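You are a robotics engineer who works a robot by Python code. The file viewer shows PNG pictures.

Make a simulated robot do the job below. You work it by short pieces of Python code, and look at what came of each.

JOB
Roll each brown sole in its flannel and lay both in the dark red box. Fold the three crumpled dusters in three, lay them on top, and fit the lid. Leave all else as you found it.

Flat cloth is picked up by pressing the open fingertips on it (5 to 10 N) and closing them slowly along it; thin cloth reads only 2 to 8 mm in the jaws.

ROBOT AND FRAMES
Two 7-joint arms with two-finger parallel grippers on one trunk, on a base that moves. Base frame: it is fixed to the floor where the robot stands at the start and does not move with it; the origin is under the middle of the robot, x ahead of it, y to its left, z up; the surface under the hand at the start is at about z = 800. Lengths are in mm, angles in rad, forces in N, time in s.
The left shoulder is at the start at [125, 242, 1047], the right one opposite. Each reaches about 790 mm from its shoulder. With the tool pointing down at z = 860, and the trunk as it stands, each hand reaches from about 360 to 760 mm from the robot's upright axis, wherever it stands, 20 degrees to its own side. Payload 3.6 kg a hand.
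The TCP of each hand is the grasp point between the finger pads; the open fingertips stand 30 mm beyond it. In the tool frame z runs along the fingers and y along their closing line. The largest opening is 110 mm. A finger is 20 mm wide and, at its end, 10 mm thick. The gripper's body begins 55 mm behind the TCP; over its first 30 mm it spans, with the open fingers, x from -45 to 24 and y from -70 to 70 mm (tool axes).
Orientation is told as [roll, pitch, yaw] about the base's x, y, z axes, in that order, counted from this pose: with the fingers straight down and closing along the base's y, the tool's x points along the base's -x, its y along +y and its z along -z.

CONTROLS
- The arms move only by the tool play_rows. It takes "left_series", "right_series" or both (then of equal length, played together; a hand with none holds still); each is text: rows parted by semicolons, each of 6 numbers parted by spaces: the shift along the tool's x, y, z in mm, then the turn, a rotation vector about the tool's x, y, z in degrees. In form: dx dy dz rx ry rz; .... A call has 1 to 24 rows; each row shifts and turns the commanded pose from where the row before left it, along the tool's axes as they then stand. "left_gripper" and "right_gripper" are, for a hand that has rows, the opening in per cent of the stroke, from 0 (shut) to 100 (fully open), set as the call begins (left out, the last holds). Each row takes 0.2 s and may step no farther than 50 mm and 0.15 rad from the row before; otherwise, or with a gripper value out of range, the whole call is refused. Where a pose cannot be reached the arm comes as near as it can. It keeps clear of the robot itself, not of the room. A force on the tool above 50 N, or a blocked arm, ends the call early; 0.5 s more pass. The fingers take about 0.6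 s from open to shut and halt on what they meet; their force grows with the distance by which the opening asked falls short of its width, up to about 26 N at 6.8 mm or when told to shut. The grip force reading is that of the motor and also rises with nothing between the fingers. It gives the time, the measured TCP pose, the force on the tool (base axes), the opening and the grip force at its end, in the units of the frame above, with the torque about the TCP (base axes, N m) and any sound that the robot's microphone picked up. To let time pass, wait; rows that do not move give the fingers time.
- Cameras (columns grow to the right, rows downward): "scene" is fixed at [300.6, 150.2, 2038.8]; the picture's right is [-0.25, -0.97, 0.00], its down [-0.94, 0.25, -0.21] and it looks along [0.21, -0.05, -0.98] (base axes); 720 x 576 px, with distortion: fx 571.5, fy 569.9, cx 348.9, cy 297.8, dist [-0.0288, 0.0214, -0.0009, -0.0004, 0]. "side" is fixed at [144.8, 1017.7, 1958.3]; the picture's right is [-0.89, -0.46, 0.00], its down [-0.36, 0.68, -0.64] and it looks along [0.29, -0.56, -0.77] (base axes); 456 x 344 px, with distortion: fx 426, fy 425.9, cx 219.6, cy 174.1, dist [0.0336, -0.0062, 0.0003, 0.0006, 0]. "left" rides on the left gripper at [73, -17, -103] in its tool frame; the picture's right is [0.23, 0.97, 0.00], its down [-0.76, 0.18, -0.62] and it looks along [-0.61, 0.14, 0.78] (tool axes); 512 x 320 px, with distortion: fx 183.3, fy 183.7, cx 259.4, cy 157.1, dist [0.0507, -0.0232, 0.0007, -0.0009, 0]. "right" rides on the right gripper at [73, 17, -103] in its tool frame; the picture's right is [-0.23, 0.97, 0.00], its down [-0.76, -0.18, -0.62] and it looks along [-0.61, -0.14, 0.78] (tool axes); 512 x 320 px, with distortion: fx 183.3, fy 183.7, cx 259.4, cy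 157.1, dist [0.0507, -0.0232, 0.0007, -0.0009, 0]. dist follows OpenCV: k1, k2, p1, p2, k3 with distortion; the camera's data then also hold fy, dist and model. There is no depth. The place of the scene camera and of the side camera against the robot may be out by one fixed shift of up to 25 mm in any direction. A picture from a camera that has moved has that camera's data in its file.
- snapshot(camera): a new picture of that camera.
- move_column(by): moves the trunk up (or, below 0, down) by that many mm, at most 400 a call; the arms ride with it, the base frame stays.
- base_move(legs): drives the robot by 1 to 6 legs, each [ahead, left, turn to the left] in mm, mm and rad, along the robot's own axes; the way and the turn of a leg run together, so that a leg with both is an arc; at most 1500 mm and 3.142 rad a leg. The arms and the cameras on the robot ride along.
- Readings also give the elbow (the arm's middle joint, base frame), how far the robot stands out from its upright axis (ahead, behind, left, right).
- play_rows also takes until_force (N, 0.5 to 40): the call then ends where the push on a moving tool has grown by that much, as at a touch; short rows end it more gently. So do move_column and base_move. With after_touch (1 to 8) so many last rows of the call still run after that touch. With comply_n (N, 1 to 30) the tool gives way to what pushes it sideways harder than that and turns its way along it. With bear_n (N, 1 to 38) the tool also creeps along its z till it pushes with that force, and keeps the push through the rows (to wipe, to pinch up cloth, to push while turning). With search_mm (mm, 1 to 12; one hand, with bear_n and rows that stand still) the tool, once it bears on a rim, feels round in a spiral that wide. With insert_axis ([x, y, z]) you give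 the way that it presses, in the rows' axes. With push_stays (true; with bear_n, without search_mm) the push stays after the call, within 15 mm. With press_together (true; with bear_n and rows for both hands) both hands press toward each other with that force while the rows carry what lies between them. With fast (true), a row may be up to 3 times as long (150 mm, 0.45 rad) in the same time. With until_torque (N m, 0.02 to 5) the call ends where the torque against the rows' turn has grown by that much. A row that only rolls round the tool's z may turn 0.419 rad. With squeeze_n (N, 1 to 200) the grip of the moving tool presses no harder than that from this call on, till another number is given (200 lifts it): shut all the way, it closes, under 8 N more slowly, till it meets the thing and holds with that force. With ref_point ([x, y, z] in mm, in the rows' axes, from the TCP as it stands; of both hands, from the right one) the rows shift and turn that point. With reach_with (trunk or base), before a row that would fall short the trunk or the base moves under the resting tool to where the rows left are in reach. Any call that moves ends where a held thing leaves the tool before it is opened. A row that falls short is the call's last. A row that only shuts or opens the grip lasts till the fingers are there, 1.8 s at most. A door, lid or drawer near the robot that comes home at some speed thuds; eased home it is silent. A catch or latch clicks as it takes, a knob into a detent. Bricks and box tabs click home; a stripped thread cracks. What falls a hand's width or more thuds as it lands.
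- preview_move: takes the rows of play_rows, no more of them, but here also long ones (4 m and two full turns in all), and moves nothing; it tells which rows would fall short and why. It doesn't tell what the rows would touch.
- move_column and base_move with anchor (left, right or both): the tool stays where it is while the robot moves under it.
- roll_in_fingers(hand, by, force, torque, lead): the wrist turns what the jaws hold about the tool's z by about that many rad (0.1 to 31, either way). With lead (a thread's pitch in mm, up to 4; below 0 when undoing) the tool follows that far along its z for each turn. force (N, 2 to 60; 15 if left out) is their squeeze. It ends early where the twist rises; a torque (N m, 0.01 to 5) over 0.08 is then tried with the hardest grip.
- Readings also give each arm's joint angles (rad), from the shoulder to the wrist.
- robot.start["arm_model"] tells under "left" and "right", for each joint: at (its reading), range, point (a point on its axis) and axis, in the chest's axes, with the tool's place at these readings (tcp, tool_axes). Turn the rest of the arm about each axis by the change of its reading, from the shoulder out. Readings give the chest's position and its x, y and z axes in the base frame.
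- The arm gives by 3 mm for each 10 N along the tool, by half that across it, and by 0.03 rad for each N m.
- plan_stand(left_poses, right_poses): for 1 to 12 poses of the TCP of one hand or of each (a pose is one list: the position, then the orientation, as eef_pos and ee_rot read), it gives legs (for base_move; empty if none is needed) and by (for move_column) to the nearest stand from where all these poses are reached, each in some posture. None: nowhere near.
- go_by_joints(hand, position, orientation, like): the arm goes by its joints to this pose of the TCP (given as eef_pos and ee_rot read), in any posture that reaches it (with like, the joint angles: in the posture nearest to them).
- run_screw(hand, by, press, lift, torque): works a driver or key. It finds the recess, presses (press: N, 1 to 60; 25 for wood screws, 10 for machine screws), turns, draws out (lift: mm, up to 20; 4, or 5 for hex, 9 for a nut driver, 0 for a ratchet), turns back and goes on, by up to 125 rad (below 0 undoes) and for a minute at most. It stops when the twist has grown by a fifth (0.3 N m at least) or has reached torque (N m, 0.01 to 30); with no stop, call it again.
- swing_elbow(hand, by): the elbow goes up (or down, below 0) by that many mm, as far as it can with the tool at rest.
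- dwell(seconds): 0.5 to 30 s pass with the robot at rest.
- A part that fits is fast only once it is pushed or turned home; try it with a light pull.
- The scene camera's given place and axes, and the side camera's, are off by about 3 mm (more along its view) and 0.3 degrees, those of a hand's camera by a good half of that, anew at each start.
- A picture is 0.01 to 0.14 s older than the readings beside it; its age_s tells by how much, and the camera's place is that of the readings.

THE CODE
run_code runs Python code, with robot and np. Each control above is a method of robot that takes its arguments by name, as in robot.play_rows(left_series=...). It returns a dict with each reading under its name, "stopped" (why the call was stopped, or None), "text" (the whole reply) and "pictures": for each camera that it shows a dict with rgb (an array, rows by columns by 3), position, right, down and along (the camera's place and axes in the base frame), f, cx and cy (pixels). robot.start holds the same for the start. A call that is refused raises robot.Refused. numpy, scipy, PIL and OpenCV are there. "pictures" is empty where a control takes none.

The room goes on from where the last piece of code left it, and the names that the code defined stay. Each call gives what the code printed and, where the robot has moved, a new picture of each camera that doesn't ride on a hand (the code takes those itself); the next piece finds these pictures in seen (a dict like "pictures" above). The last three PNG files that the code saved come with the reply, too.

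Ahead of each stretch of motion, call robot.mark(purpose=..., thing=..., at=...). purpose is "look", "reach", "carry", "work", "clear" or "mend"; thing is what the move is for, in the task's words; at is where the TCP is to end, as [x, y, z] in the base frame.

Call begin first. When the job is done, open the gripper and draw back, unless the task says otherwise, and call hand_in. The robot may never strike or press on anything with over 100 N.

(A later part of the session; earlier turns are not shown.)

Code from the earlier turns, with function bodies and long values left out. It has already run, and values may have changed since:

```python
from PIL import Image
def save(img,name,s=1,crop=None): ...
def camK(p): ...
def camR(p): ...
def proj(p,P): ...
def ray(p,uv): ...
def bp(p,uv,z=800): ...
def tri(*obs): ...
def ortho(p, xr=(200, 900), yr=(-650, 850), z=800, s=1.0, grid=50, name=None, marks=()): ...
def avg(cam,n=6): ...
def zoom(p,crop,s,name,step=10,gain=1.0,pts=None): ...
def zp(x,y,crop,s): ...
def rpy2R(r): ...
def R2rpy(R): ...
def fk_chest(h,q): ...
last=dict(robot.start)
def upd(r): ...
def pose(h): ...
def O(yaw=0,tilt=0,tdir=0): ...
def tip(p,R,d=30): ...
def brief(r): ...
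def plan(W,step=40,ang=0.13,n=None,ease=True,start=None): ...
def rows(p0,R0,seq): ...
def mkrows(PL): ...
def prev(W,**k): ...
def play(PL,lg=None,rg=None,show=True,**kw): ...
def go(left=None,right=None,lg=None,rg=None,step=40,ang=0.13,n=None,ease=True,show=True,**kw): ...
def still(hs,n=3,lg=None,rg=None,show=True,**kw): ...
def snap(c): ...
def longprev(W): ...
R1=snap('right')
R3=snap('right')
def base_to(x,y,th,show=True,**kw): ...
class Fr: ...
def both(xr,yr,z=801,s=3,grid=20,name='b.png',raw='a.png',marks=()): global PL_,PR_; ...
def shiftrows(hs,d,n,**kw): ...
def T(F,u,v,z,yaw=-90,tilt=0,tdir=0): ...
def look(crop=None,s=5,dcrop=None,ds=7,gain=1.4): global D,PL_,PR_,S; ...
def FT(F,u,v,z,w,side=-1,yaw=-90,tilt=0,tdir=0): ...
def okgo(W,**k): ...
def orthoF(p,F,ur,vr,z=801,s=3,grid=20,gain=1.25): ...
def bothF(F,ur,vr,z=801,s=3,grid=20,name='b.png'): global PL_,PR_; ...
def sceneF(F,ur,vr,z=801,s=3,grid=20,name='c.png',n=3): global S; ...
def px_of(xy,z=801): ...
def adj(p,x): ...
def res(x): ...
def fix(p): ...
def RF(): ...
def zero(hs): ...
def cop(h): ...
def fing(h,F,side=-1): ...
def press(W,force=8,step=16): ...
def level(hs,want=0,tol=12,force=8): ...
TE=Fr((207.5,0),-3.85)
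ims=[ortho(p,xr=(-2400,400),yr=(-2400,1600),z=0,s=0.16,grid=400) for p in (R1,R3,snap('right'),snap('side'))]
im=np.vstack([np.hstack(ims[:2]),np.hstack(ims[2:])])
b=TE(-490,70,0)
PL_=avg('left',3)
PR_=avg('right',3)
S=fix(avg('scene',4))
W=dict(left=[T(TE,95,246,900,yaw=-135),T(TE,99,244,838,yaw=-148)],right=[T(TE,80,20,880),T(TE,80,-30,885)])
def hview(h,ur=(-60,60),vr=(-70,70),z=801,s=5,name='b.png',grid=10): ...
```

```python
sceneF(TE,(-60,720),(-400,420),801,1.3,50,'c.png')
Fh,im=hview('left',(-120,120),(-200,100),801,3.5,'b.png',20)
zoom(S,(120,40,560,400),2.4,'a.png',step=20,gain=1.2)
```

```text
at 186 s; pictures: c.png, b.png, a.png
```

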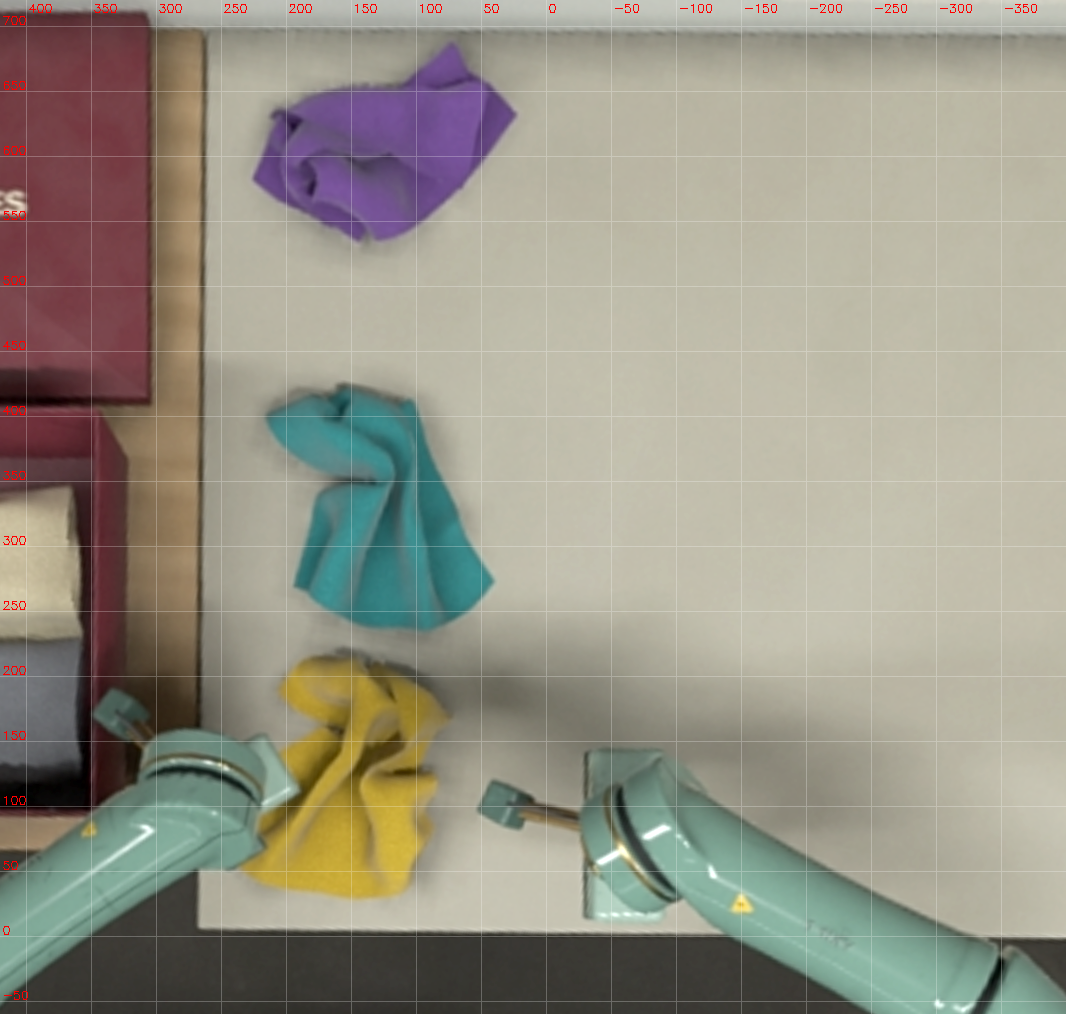

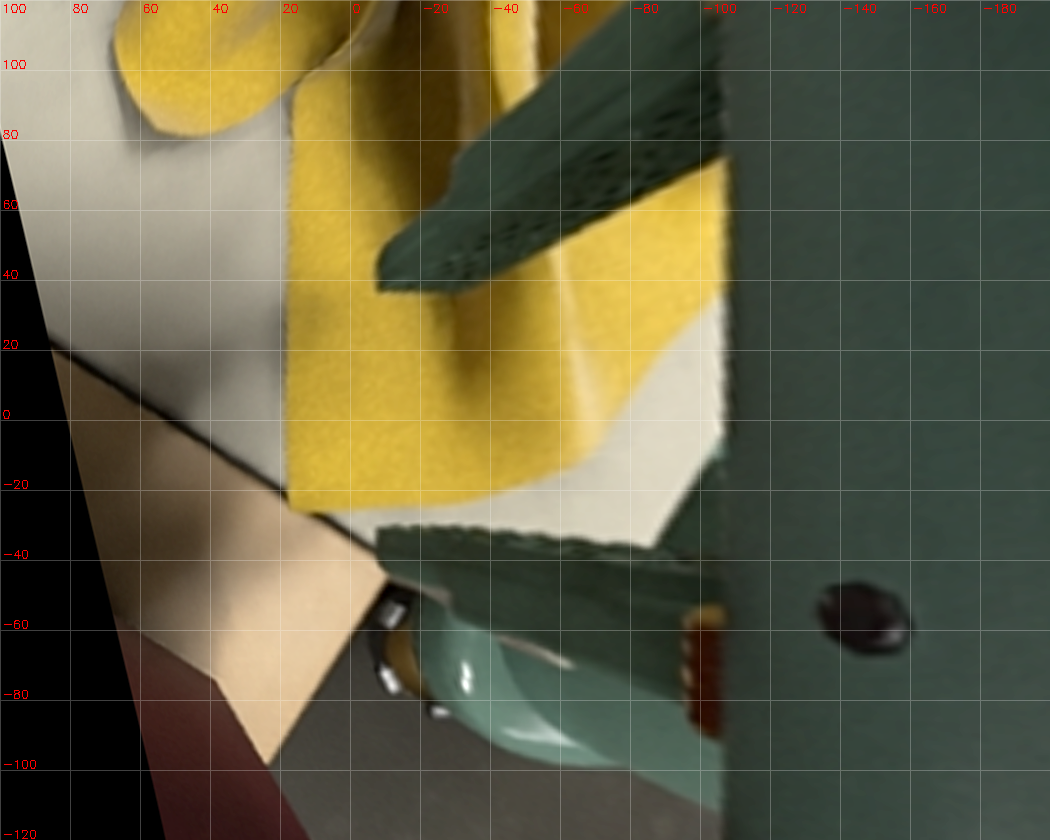

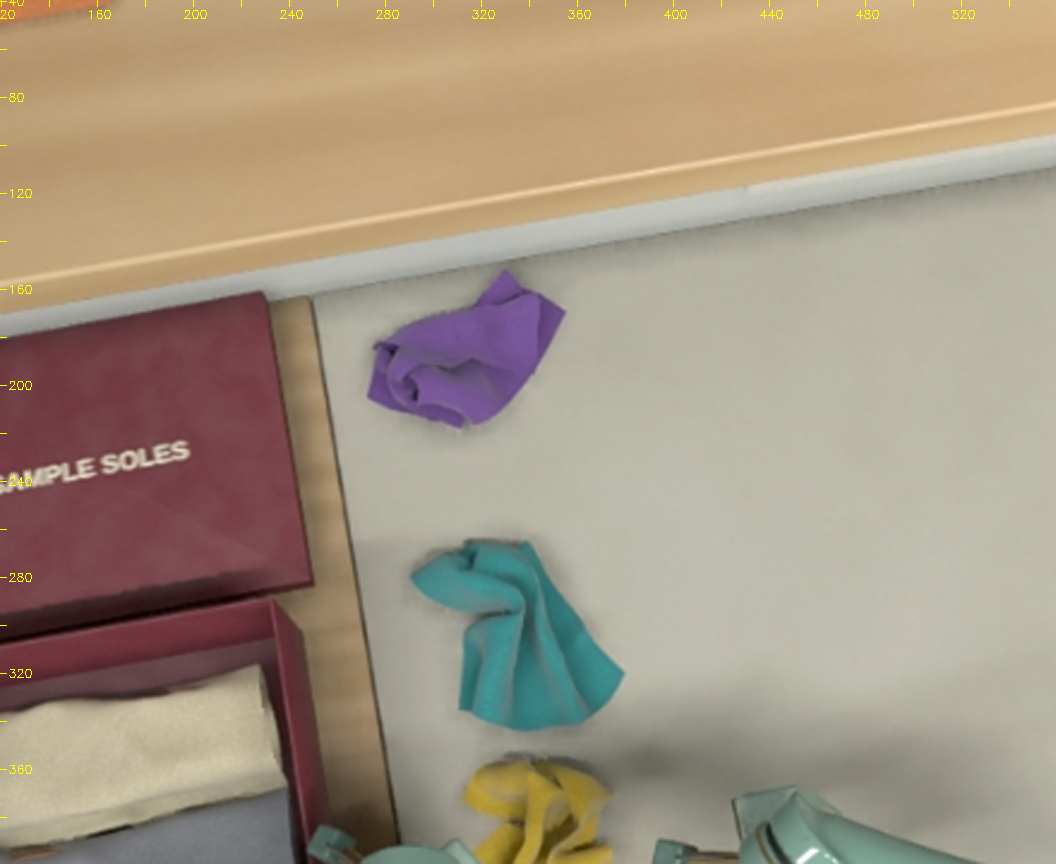

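```python
p,R=pose('left')
Wp=T(Fh,2.5,1.5,802.5,yaw=0)
print(np.round(Wp[1],3),np.round(R,3))
robot.mark(purpose='reach',thing='yellow duster corner',at=[float(v) for v in Wp[0]])
press({'left':[Wp]})
level(['left'])
Fh2,im=hview('left',(-60,60),(-70,70),801,5,'b.png',10)
```

```text
[[-0.468  0.884  0.   ]
 [ 0.884  0.468  0.   ]
 [ 0.     0.    -1.   ]] [[ 0.884  0.468  0.003]
 [ 0.468 -0.884  0.001]
 [ 0.003  0.    -1.   ]]
left [324.8, 234.9, 829.9] load/cop [10.0, -1.7, -25.6]
 levelled left 0.5 [7.5, 3.0, -23.9]
 levelled left 0.5 [7.4, -4.4, -26.6]
at 192 s; pictures: scene, side, b.png
```

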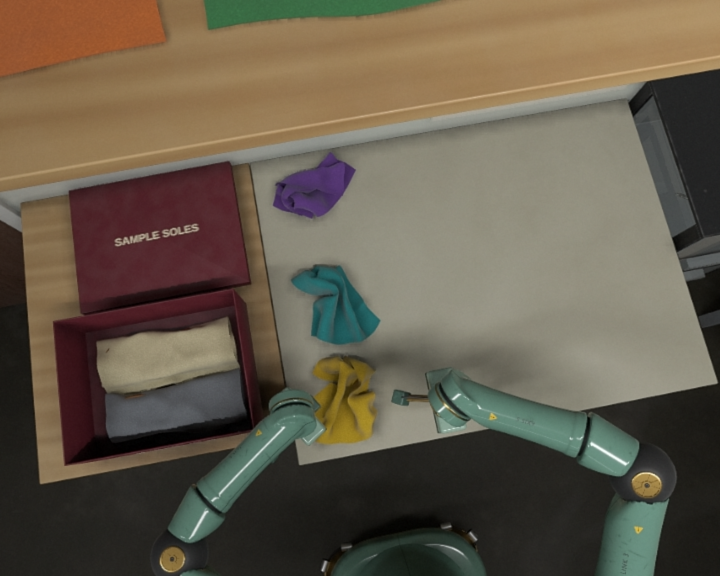

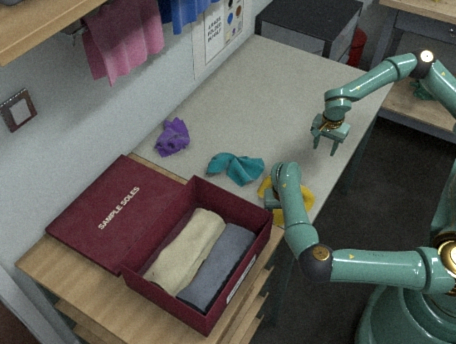

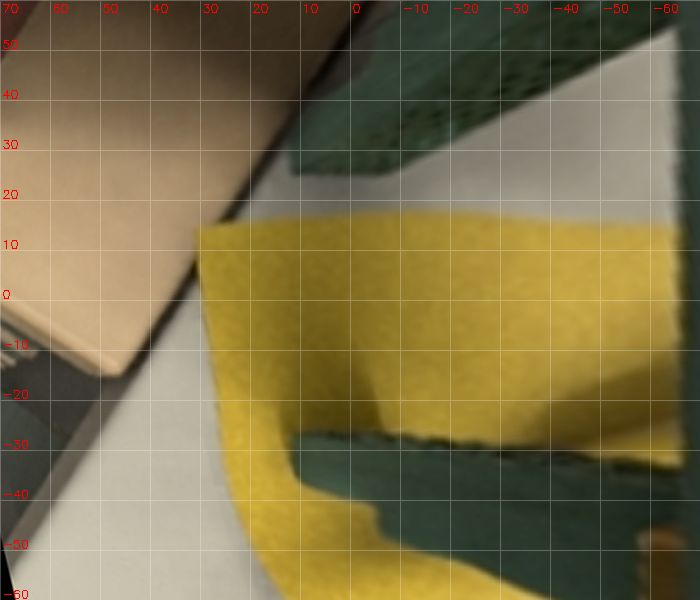

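```python
Wp=T(Fh2,-10.5,8,802.5); Wm=T(Fh2,-5,4,809)
print(np.round(Wp[1],3))
robot.mark(purpose='mend',thing='yellow duster corner',at=[float(v) for v in Wp[0]])
press({'left':[Wm,Wp]},step=8)
Fh3,im=hview('left',(-60,60),(-70,70),801,5,'b.png',10)
```

```text
[[-0.47   0.883  0.   ]
 [ 0.883  0.47   0.   ]
 [ 0.     0.    -1.   ]]
left [312.4, 237.3, 829.8] load/cop [6.2, -4.7, -18.0]
at 194 s; pictures: scene, side, b.png
```

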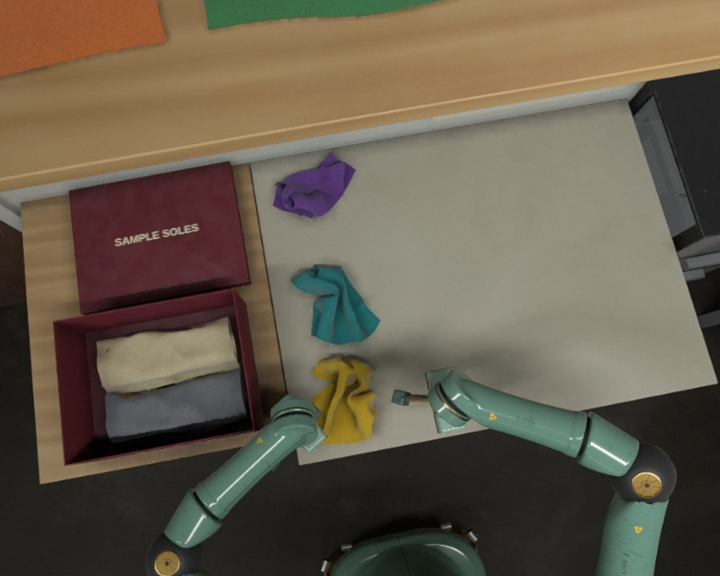

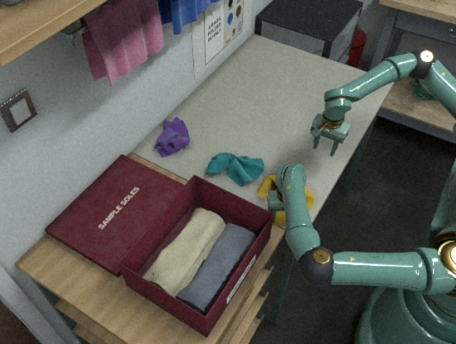

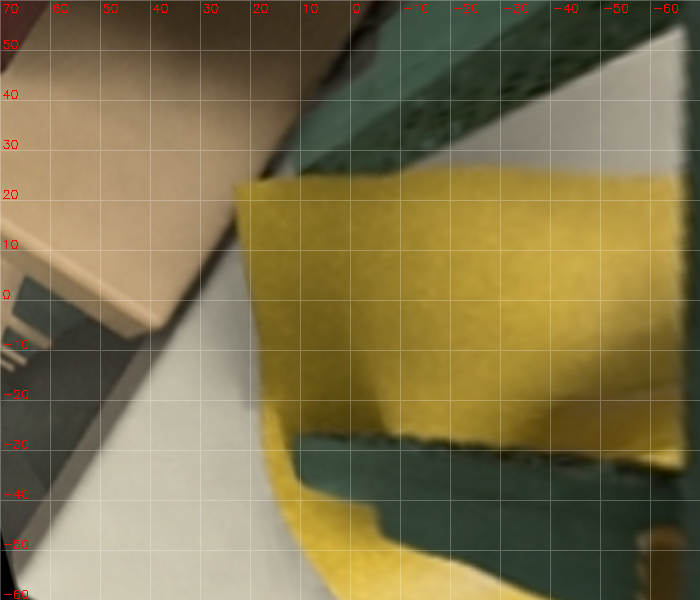

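```python
robot.mark(purpose='work',thing='pinch yellow duster corner',at=last['left_eef_pos'])
r=still(['left'],n=5,lg=0,bear_n=8,squeeze_n=200)
print(last['left_width'],last['left_grip_force'])
Fh4,im=hview('left',(-60,60),(-70,70),801,5,'b.png',10)
```

```text
t=199.5 stopped=None
 l p=[311.0, 235.9, 829.9] rpy=[-0.2, 0.1, -62.1] F=[-1.7, -0.7, 7.8] w=3.0 g=5.0 q=[1.84, 0.62, -1.62, 1.63, 2.12, -1.82, 0.57]
 r p=[284.2, -34.8, 915.2] rpy=[0.3, -0.1, -93.8] F=[0.1, 0.9, 0.1] w=50.5 g=0.1 q=[2.26, 0.39, -1.96, 1.57, -1.68, 1.62, -1.0]
3.0 5.0
at 200 s; pictures: scene, side, b.png
```

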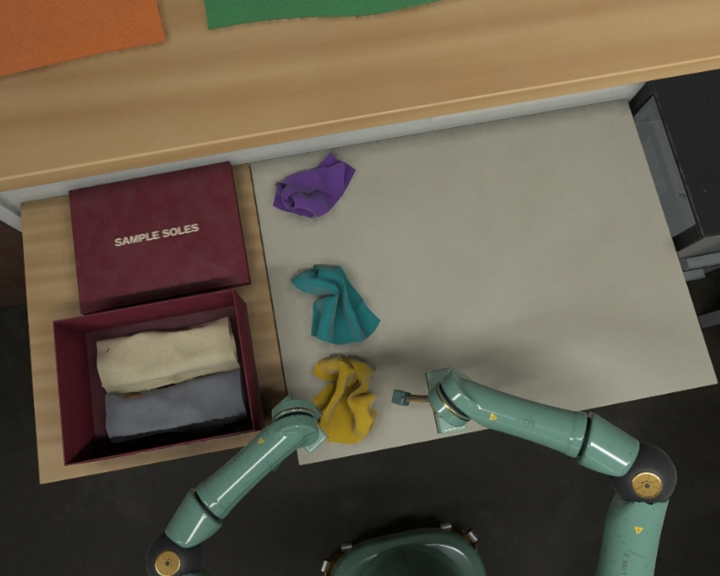

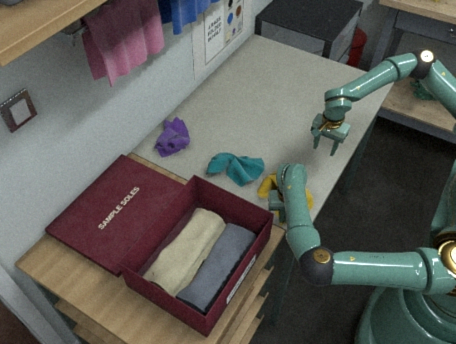

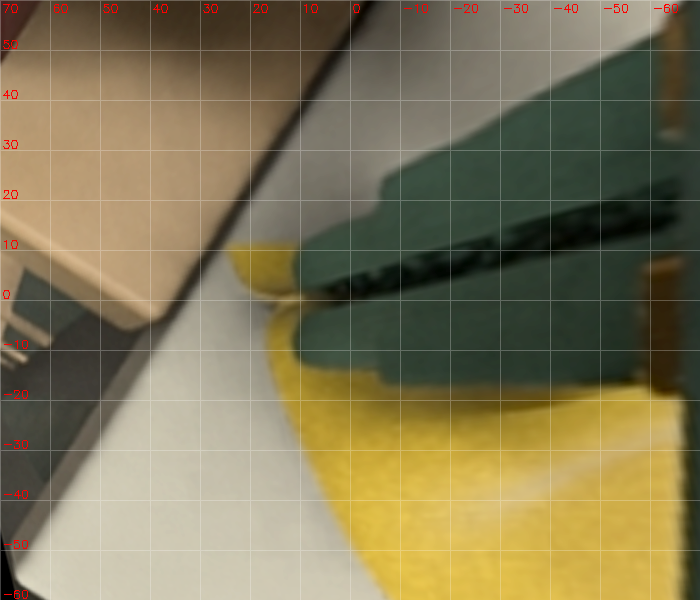

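```python
p,R=pose('left'); c=TE.inv(p); print(c, TE.inv(pose('right')[0]))
W={'left':[T(TE,c[0]+2,c[1]-12,850,yaw=-60),T(TE,100,150,1000,yaw=-75),T(TE,100,60,1130,yaw=-90)],
   'right':[T(TE,78,-45,888),T(TE,80,-120,900),T(TE,85,-190,915)]}
r=prev(W,step=35)
```

```text
[ 87.4 242.3 829.9] [ 78.9 -29.6 915.2]
12 rows: left hand would fall short: row 11, 12 (row 11: joint 5 at its end (1 is at the shoulder); short by 35.0 mm and 0.052 rad; another posture of the arm reaches the last pose; with reach_with the robot looks for a place from which the rows are in reach)
at 200 s; pictures: scene, side
```

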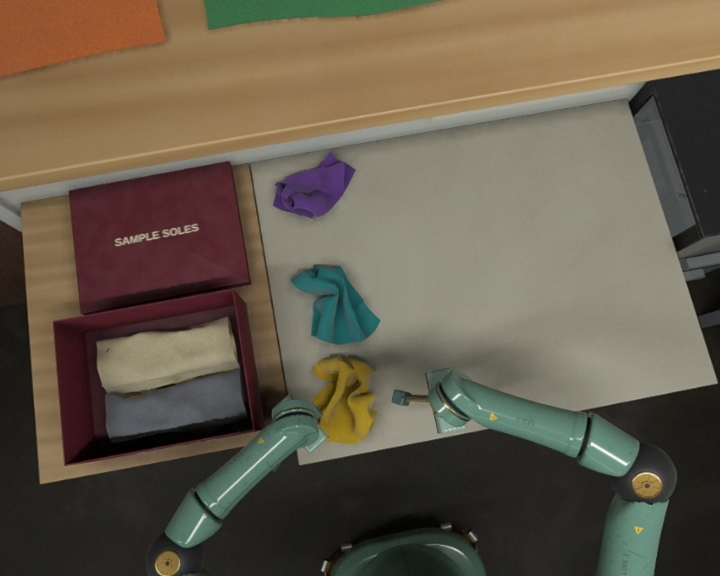

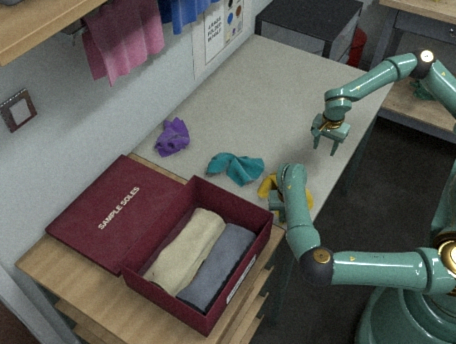

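```python
for (u,v,z,yaw,tilt) in [(100,60,1130,-60,0),(100,60,1130,-60,15),(100,60,1130,-90,15),(100,100,1120,-75,10),(60,100,1120,-90,0),(100,60,1080,-90,0)]:
    W={'left':[T(TE,c[0]+2,c[1]-12,850,yaw=-60),T(TE,100,170,1000,yaw=(yaw-60)/2,tilt=tilt/2),T(TE,u,v,z,yaw=yaw,tilt=tilt)],
       'right':[T(TE,78,-45,888),T(TE,80,-120,900),T(TE,85,-190,915)]}
    print((u,v,z,yaw,tilt),end=' '); r=prev(W,step=35)
```

```text
(100, 60, 1130, -60, 0) 13 rows: left hand would fall short: row 11, 12, 13 (row 11: joint 5 at its end (1 is at the shoulder); short by 12.0 mm and 0.017 rad; another posture of the arm reaches the last pose; with reach_with the robot looks for a place from which the rows are in reach)
(100, 60, 1130, -60, 15) 12 rows: every row is in reach
(100, 60, 1130, -90, 15) 12 rows: every row is in reach
(100, 100, 1120, -75, 10) 12 rows: every row is in reach
(60, 100, 1120, -90, 0) 12 rows: left hand would fall short: row 10, 11, 12 (row 10: joint 5 at its end (1 is at the shoulder); short by 9.0 mm and 0.017 rad; another posture of the arm reaches the last pose; with reach_with the robot looks for a place from which the rows are in reach)
(100, 60, 1080, -90, 0) 12 rows: every row is in reach
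at 200 s; pictures: scene, side
```

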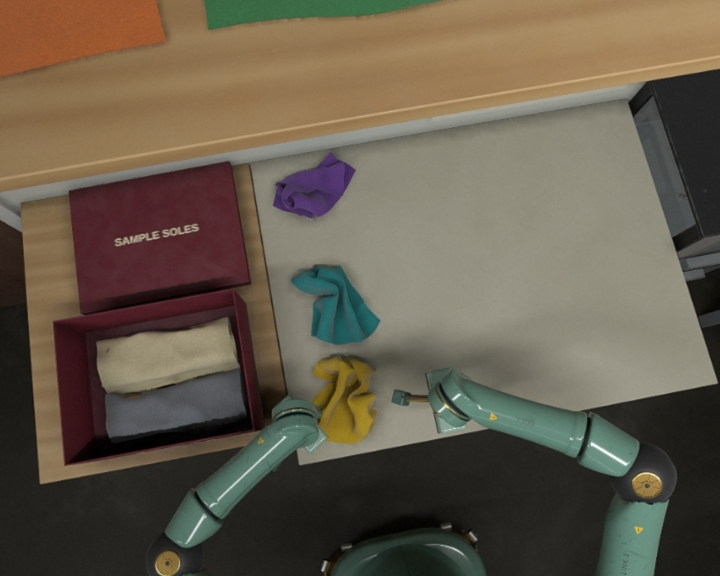

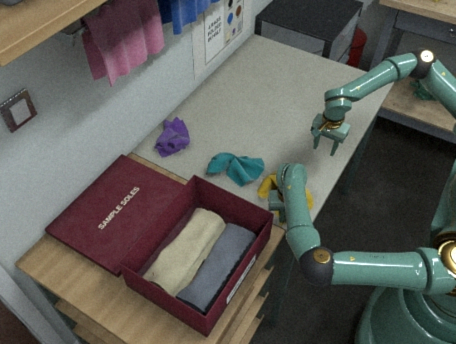

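```python
W={'left':[T(TE,c[0]+2,c[1]-12,850,yaw=-60),T(TE,95,170,1000,yaw=-72,tilt=7),T(TE,80,50,1130,yaw=-90,tilt=15)],
   'right':[T(TE,78,-45,888),T(TE,80,-120,900),T(TE,85,-200,915)]}
robot.mark(purpose='carry',thing='yellow duster, lift by its corner to shake it out',at=[float(v) for v in W['left'][-1][0]])
okgo(W,step=35)
look((280,280,480,500),4,(220,100,380,260),6)
```

```text
13 rows: every row is in reach
t=202.6 stopped=None
 l p=[283.1, 45.7, 1154.6] rpy=[15.2, 0.1, -93.5] F=[0.2, -0.1, -0.4] w=2.5 g=3.9 q=[2.46, 0.01, -1.48, 1.06, 2.65, -2.28, 0.37]
 r p=[279.4, -205.8, 943.7] rpy=[-0.4, 0.0, -93.9] F=[0.5, 0.6, 0.2] w=50.5 g=0.0 q=[2.4, 0.76, -2.09, 1.61, -1.72, 1.74, -1.39]
at 203 s; pictures: scene, side, a.png, b.png, c.png
```

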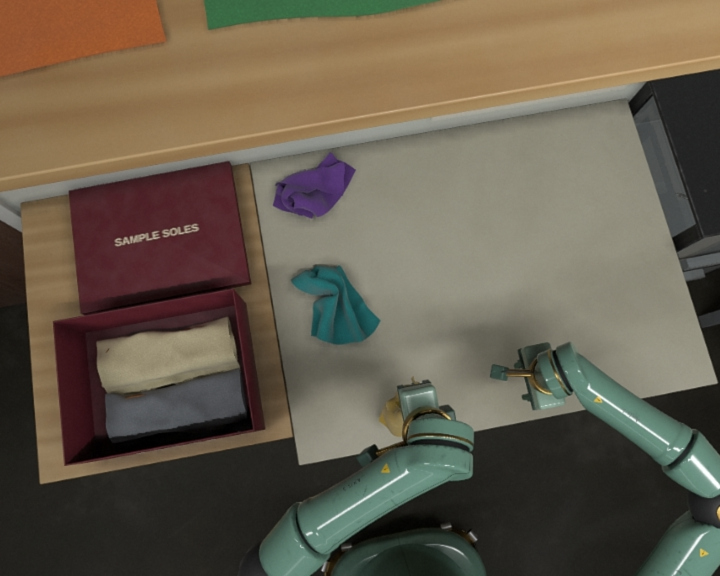

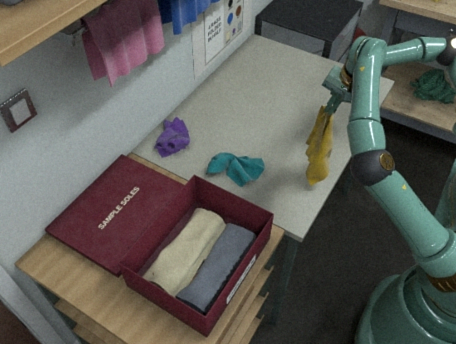

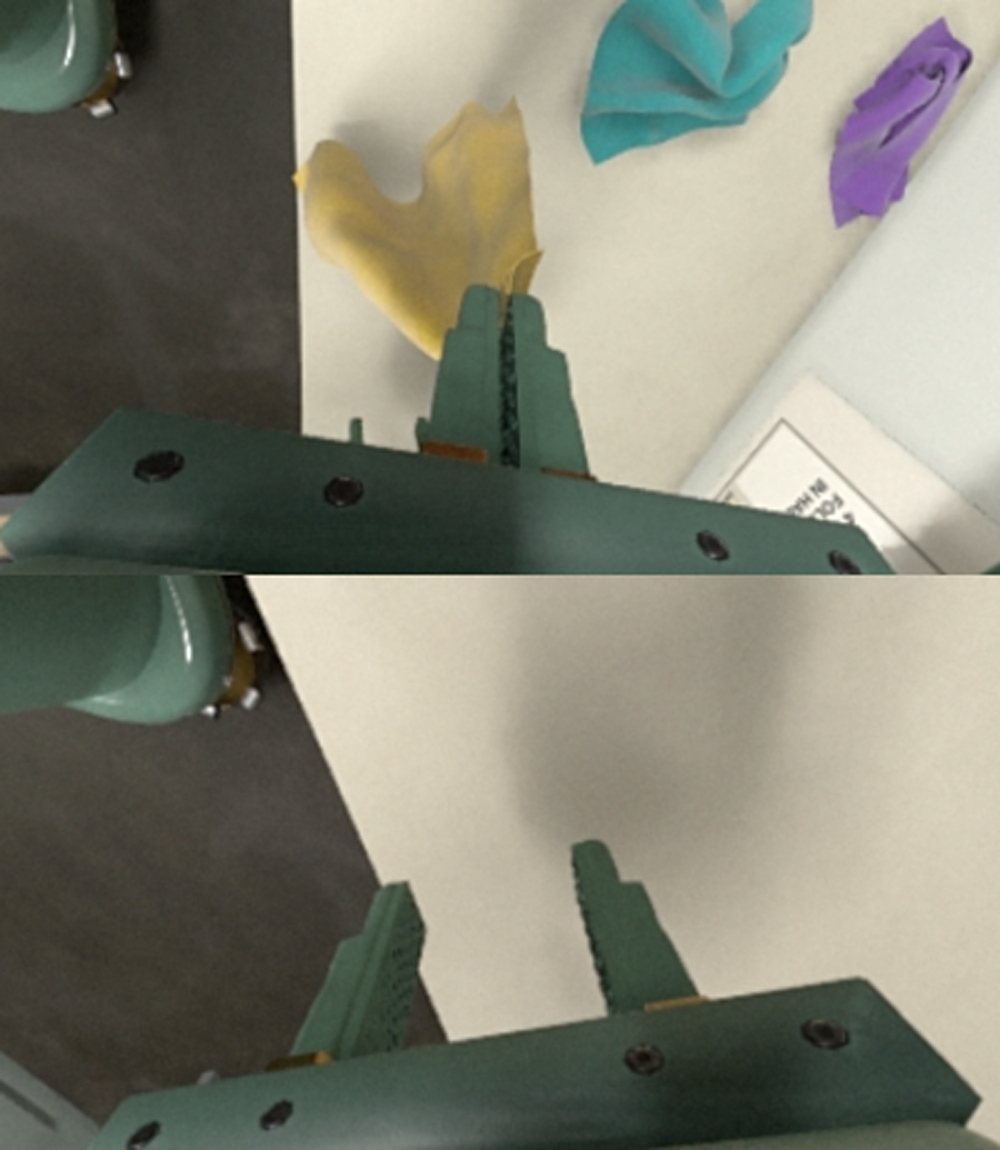

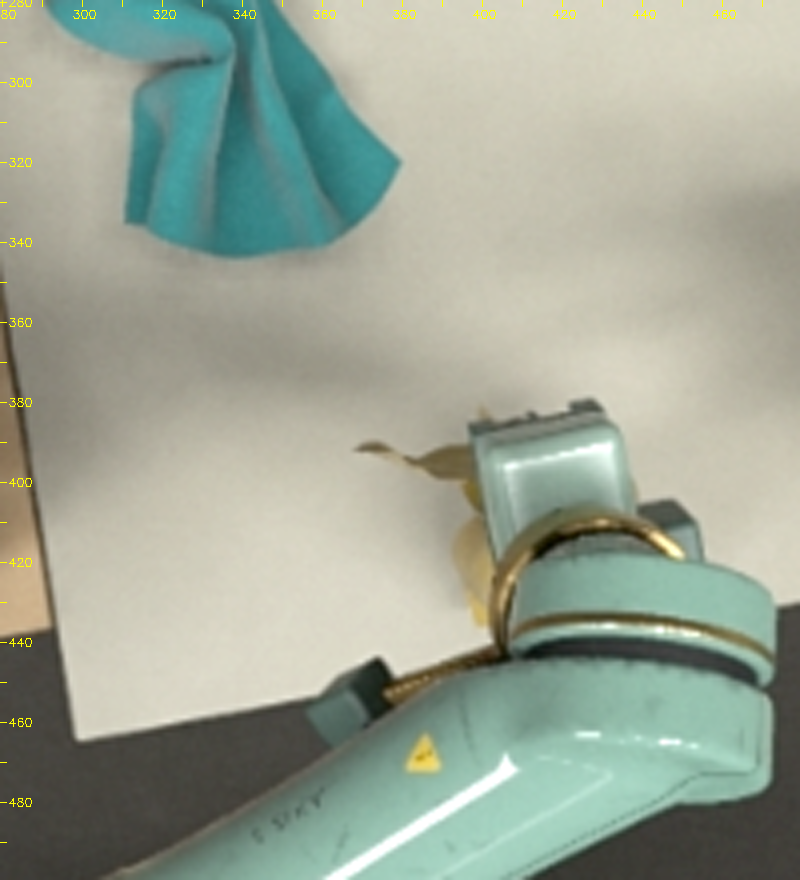

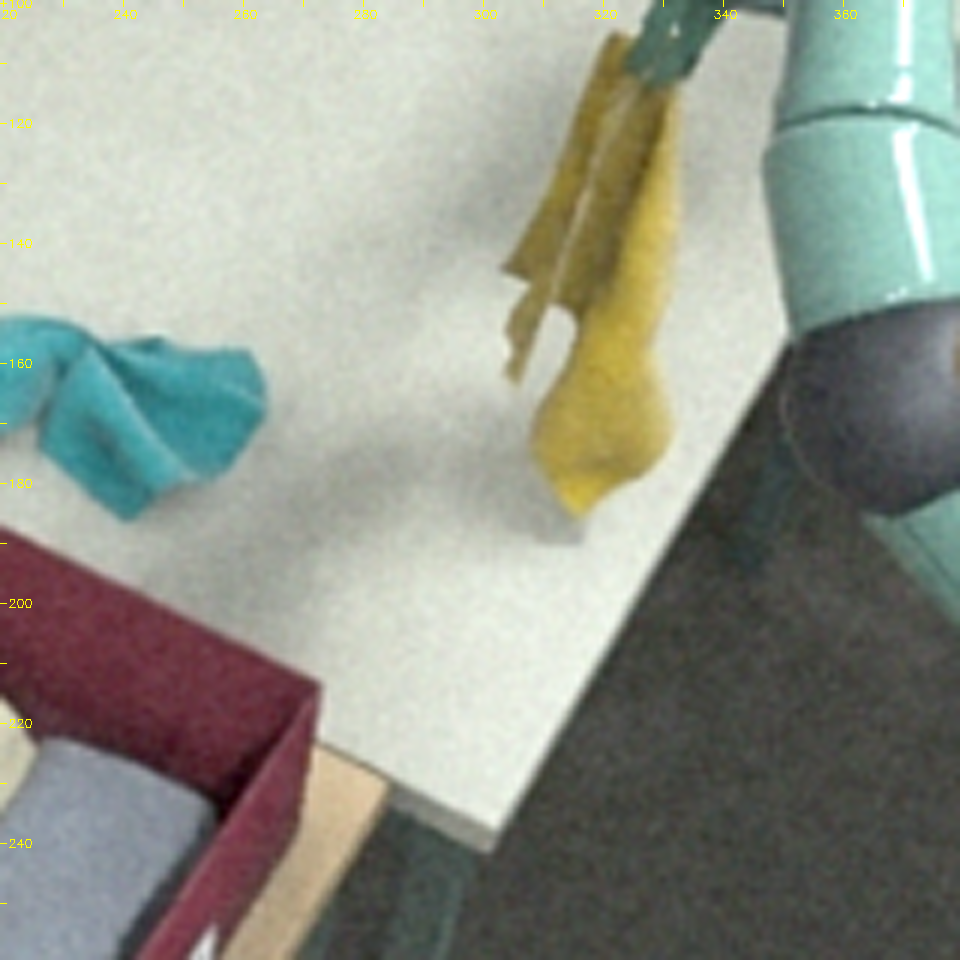

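```python
import time
time.sleep(2.5)
S=fix(avg('scene',2)); D=fix(avg('side',2)); PL_=avg('left',1)
g=lambda im:(255*np.clip(im/255*1.2,0,1)**0.85).astype(np.uint8)
save(g(PL_['rgb'][:200,130:350]),'a.png',4.5)
zoom(S,(340,350,480,480),6,'b.png',gain=1.2); zoom(D,(270,80,370,210),8,'c.png',gain=1.3)
```

```text
at 207 s; pictures: a.png, b.png, c.png
```

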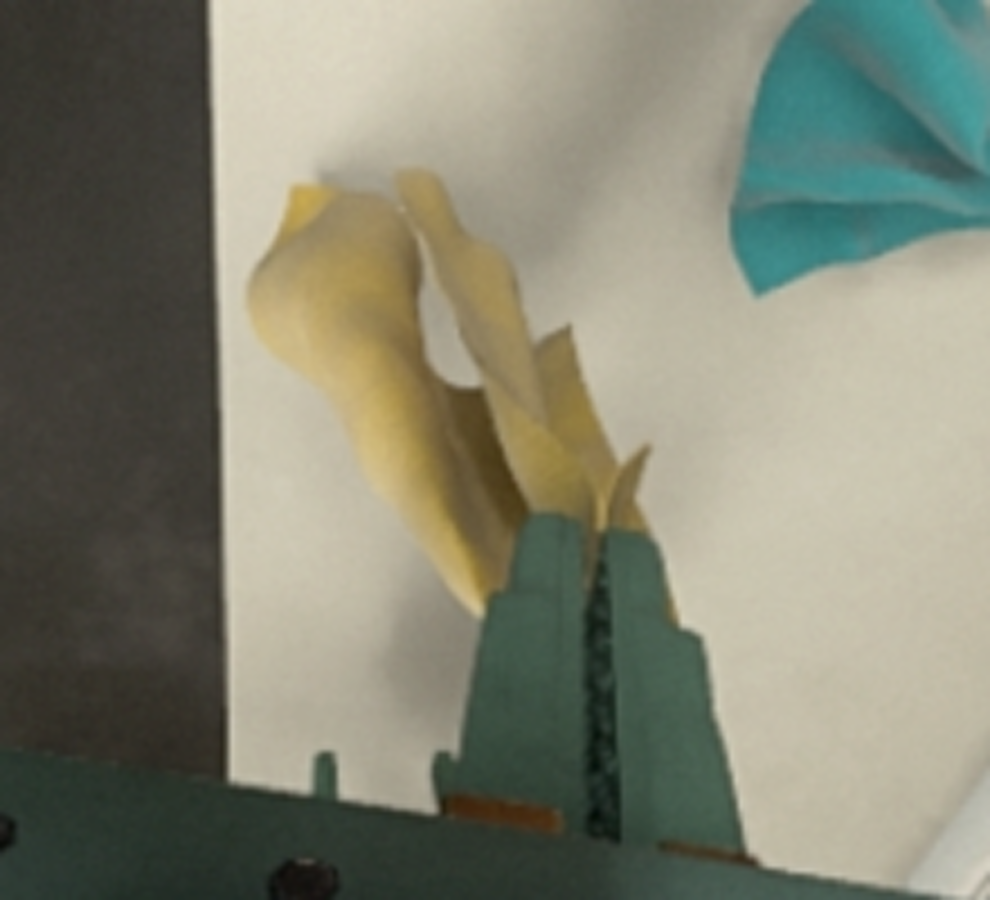

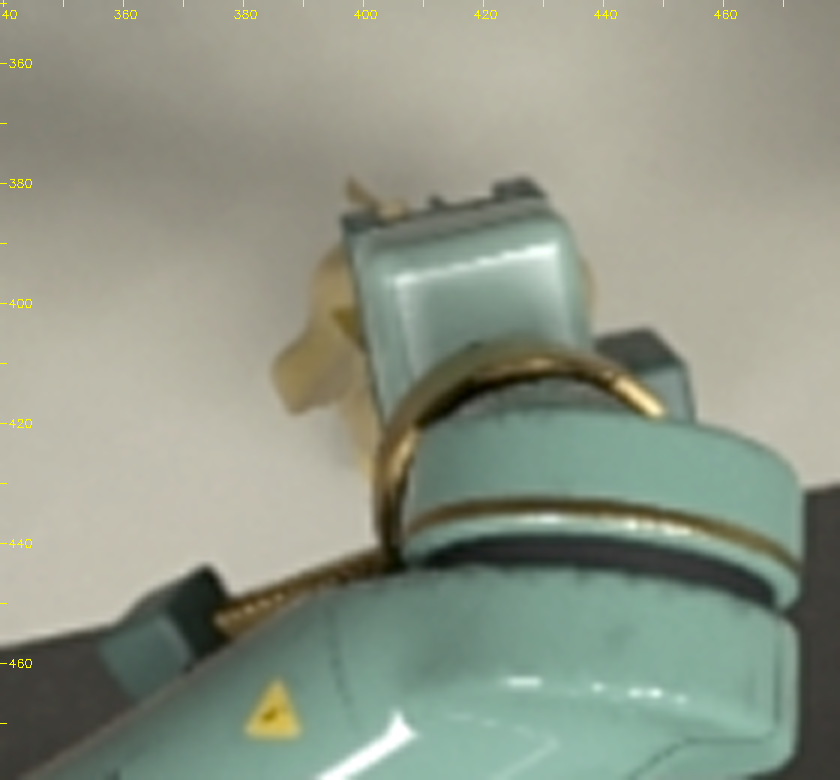

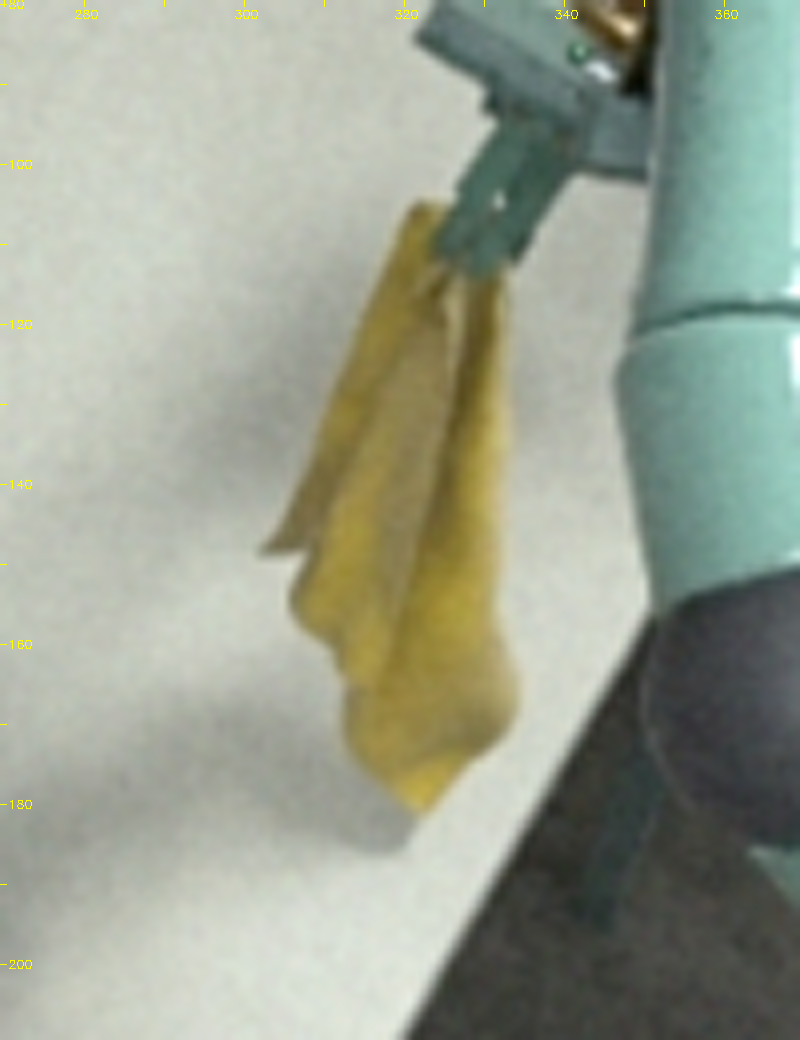

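```python
cL=(130,0); cS=(340,350); cD=(270,80)
def tt(*o):
    X,e=tri(*o); return TE.inv(X),e
print('D',tt((PL_,zp(570,325,cL,4.5)),(D,zp(262,553,cD,8)),(S,zp(350,178,cS,6))))
print('G',tt((PL_,zp(292,185,cL,4.5)),(D,zp(420,812,cD,8))))
print('E',tt((PL_,zp(398,172,cL,4.5)),(S,zp(295,415,cS,6))), tt((PL_,zp(436,172,cL,4.5)),(S,zp(275,370,cS,6))))
print('E2',tt((PL_,zp(398,172,cL,4.5)),(D,zp(375,690,cD,8))))
print('C',tt((PL_,zp(650,445,cL,4.5)),(S,zp(335,310,cS,6))))
p,R=pose('left'); print(TE.inv(p+R[:,2]*30))
```

```text
D (array([128.2,  42.3, 932.7]), [1.6, 4.5, 3.8])
G (array([ 31.6,  51.2, 833.4]), [1.0, 1.0])
E (array([ 63.7,  74.8, 916.1]), [1.7, 1.7]) (array([ 78.3,  76.6, 904.6]), [0.8, 0.8])
E2 (array([ 60.4,  76.9, 922.3]), [3.6, 3.6])
C (array([  88.9,   72. , 1115.7]), [0.8, 0.8])
[  80.2   50.8 1125.6]
at 207 s; pictures: none, as the robot has not moved
```

```python
b=TE(-490,-130,0)
robot.mark(purpose='carry',thing='yellow duster to the free part of the table',at=[float(v) for v in TE(80,-150,1155)])
base_to(b[0],b[1],np.radians(TE.deg))
p,R=pose('left'); print(TE.inv(p+R[:,2]*30), TE.inv(pose('right')[0]))
W={'left':[T(TE,88,-70,1030,tilt=8),T(TE,100,20,930,tilt=2),T(TE,110,105,845)]}
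prev(W,step=30)
PL_=avg('left',1); save(g(PL_['rgb'][:200,130:350]),'a.png',4.5)
```

```text
t=208.8 stopped=None
 l p=[264.9, -149.9, 1154.3] rpy=[15.2, 0.1, -93.2] F=[0.2, 0.0, -0.2] w=2.5 g=4.0 q=[2.46, 0.01, -1.48, 1.07, 2.65, -2.28, 0.37]
 r p=[262.0, -400.5, 943.7] rpy=[0.1, 0.0, -93.6] F=[0.1, 0.3, -0.1] w=50.5 g=0.0 q=[2.4, 0.77, -2.09, 1.62, -1.73, 1.73, -1.38]
 base [-290.0, -91.7, -0.068]
[  75.2 -145.6 1125.3] [  81.3 -395.9  943.7]
14 rows: every row is in reach
at 209 s; pictures: scene, side, a.png
```

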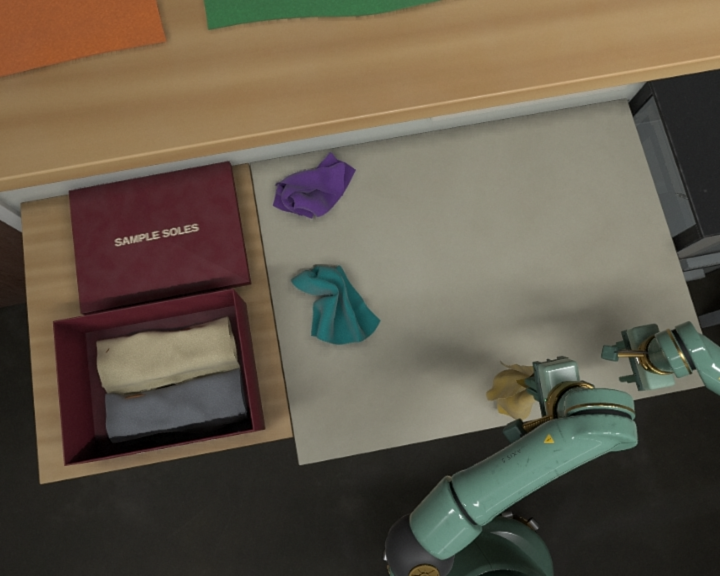

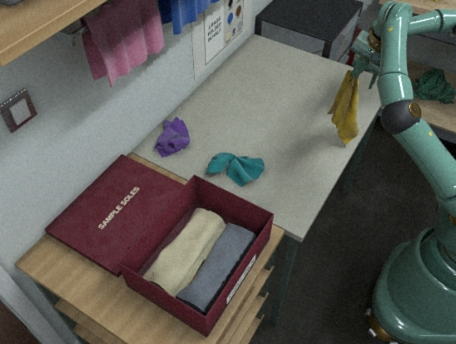

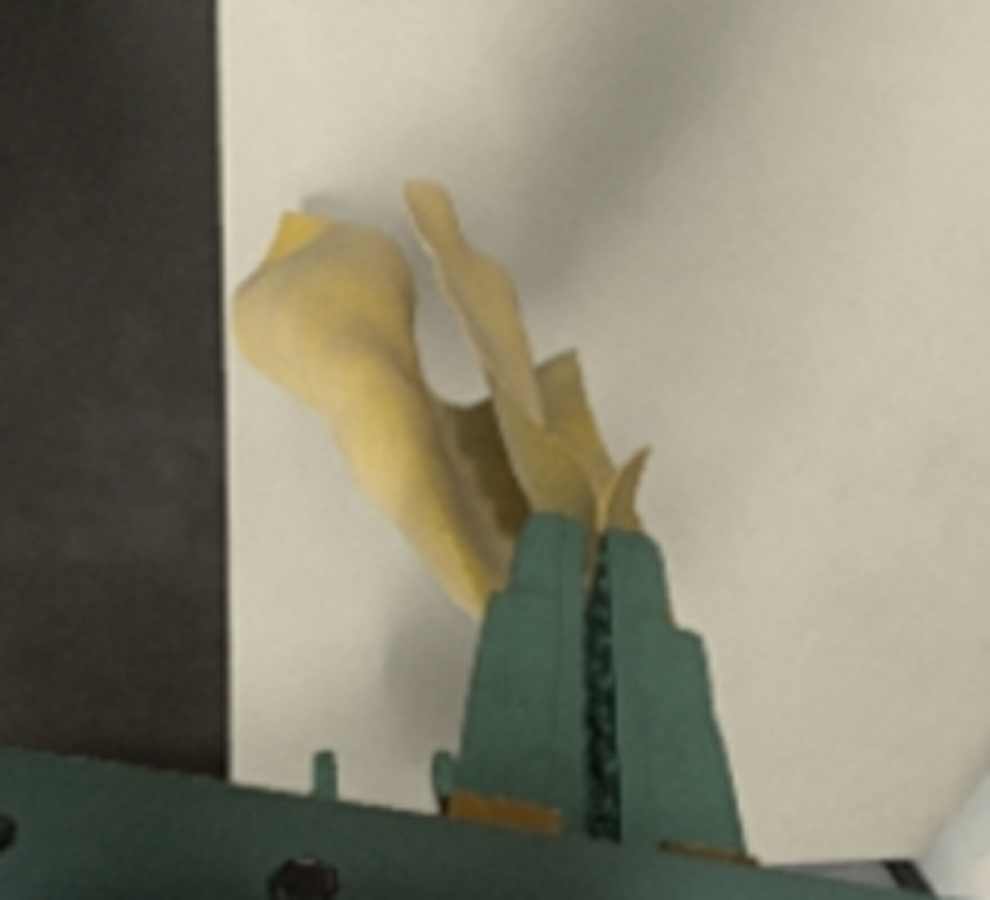

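```python
W={'left':[T(TE,112,-85,1030,tilt=8),T(TE,115,10,930,tilt=2),T(TE,115,100,845)],
   'right':[T(TE,100,-360,912),T(TE,125,-290,905),T(TE,145,-210,895)]}
robot.mark(purpose='work',thing='trail yellow duster onto the table',at=[float(v) for v in W['left'][-1][0]])
okgo(W,step=28)
sceneF(TE,(-60,320),(-300,220),801,2,20,'c.png')
PR_=avg('right',2); Image.fromarray(orthoF(PR_,TE,(-20,260),(-260,60),801,3,20)).save('b.png')
```

```text
15 rows: every row is in reach
t=213.4 stopped=None
 l p=[329.0, 91.8, 875.7] rpy=[-0.1, -0.1, -93.9] F=[0.4, -0.3, 0.0] w=2.5 g=4.5 q=[1.82, 0.68, -1.44, 1.49, 2.22, -2.05, -0.07]
 r p=[338.4, -219.7, 925.0] rpy=[0.2, 0.0, -93.6] F=[0.2, 0.7, 0.1] w=50.5 g=0.1 q=[2.2, 0.2, -1.96, 1.13, -1.66, 1.72, -1.28]
at 213 s; pictures: scene, side, c.png, b.png
```

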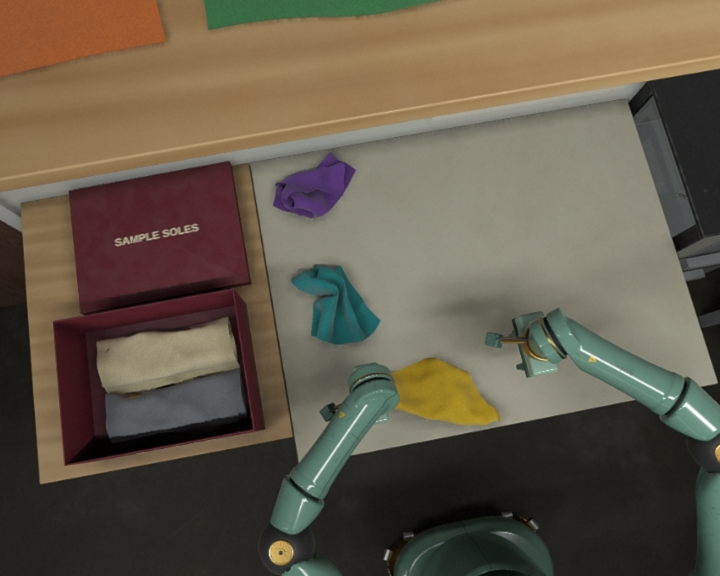

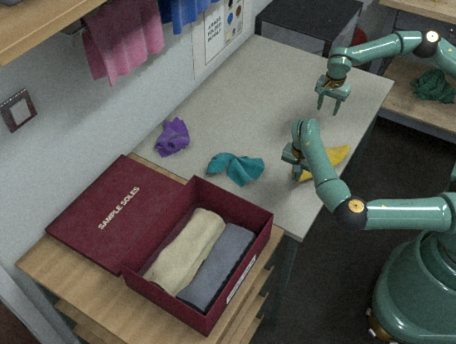

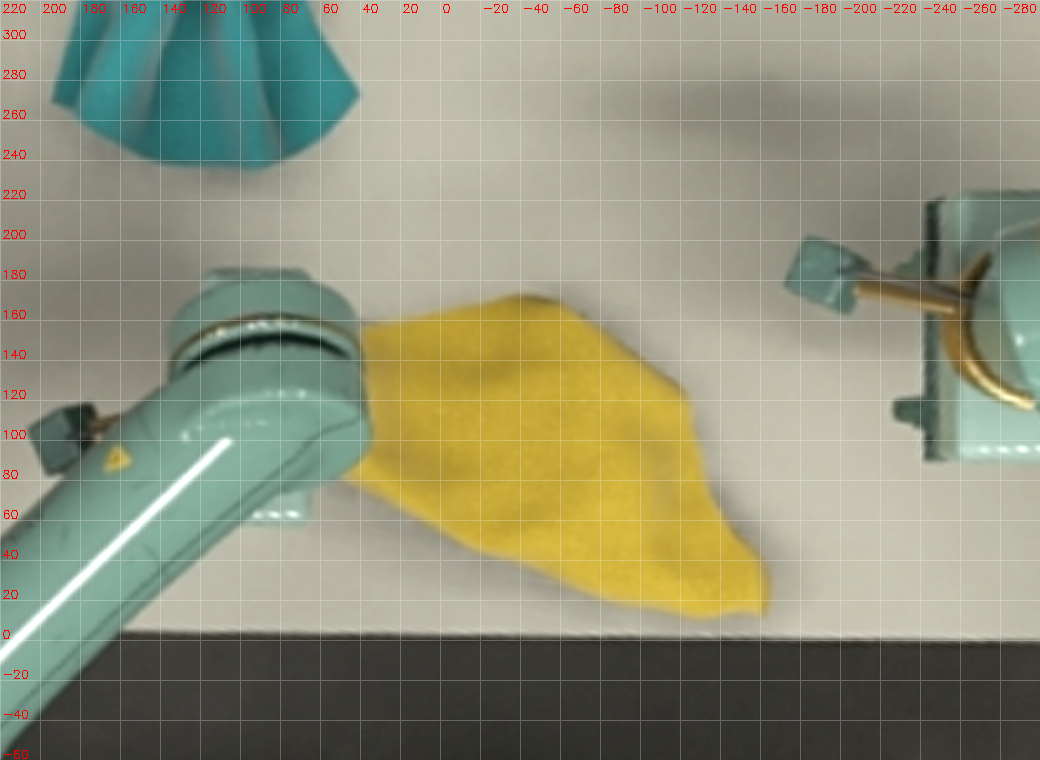

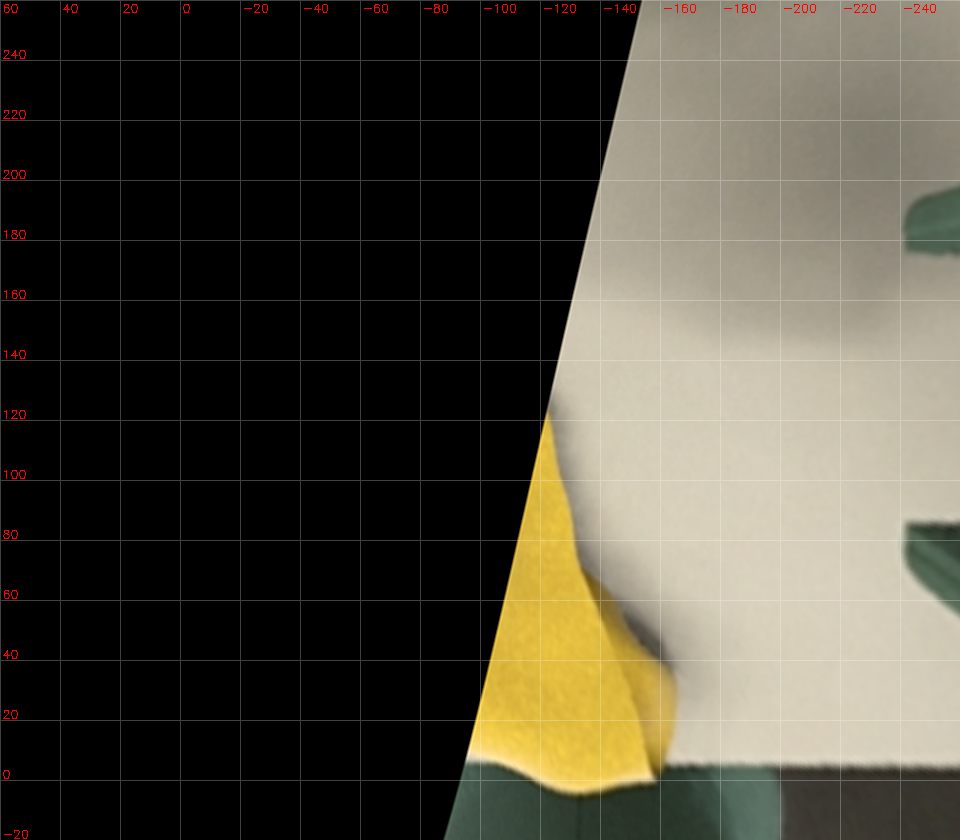

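```python
PL_=avg('left',3); D=fix(avg('side',4))
save(g(PL_['rgb'][20:200,160:380]),'a.png',4.5); zoom(D,(280,125,365,195),11,'c.png',gain=1.3)
zoom(S,(380,340,520,440),7,'b.png',gain=1.0)
```

```text
at 213 s; pictures: a.png, c.png, b.png
```

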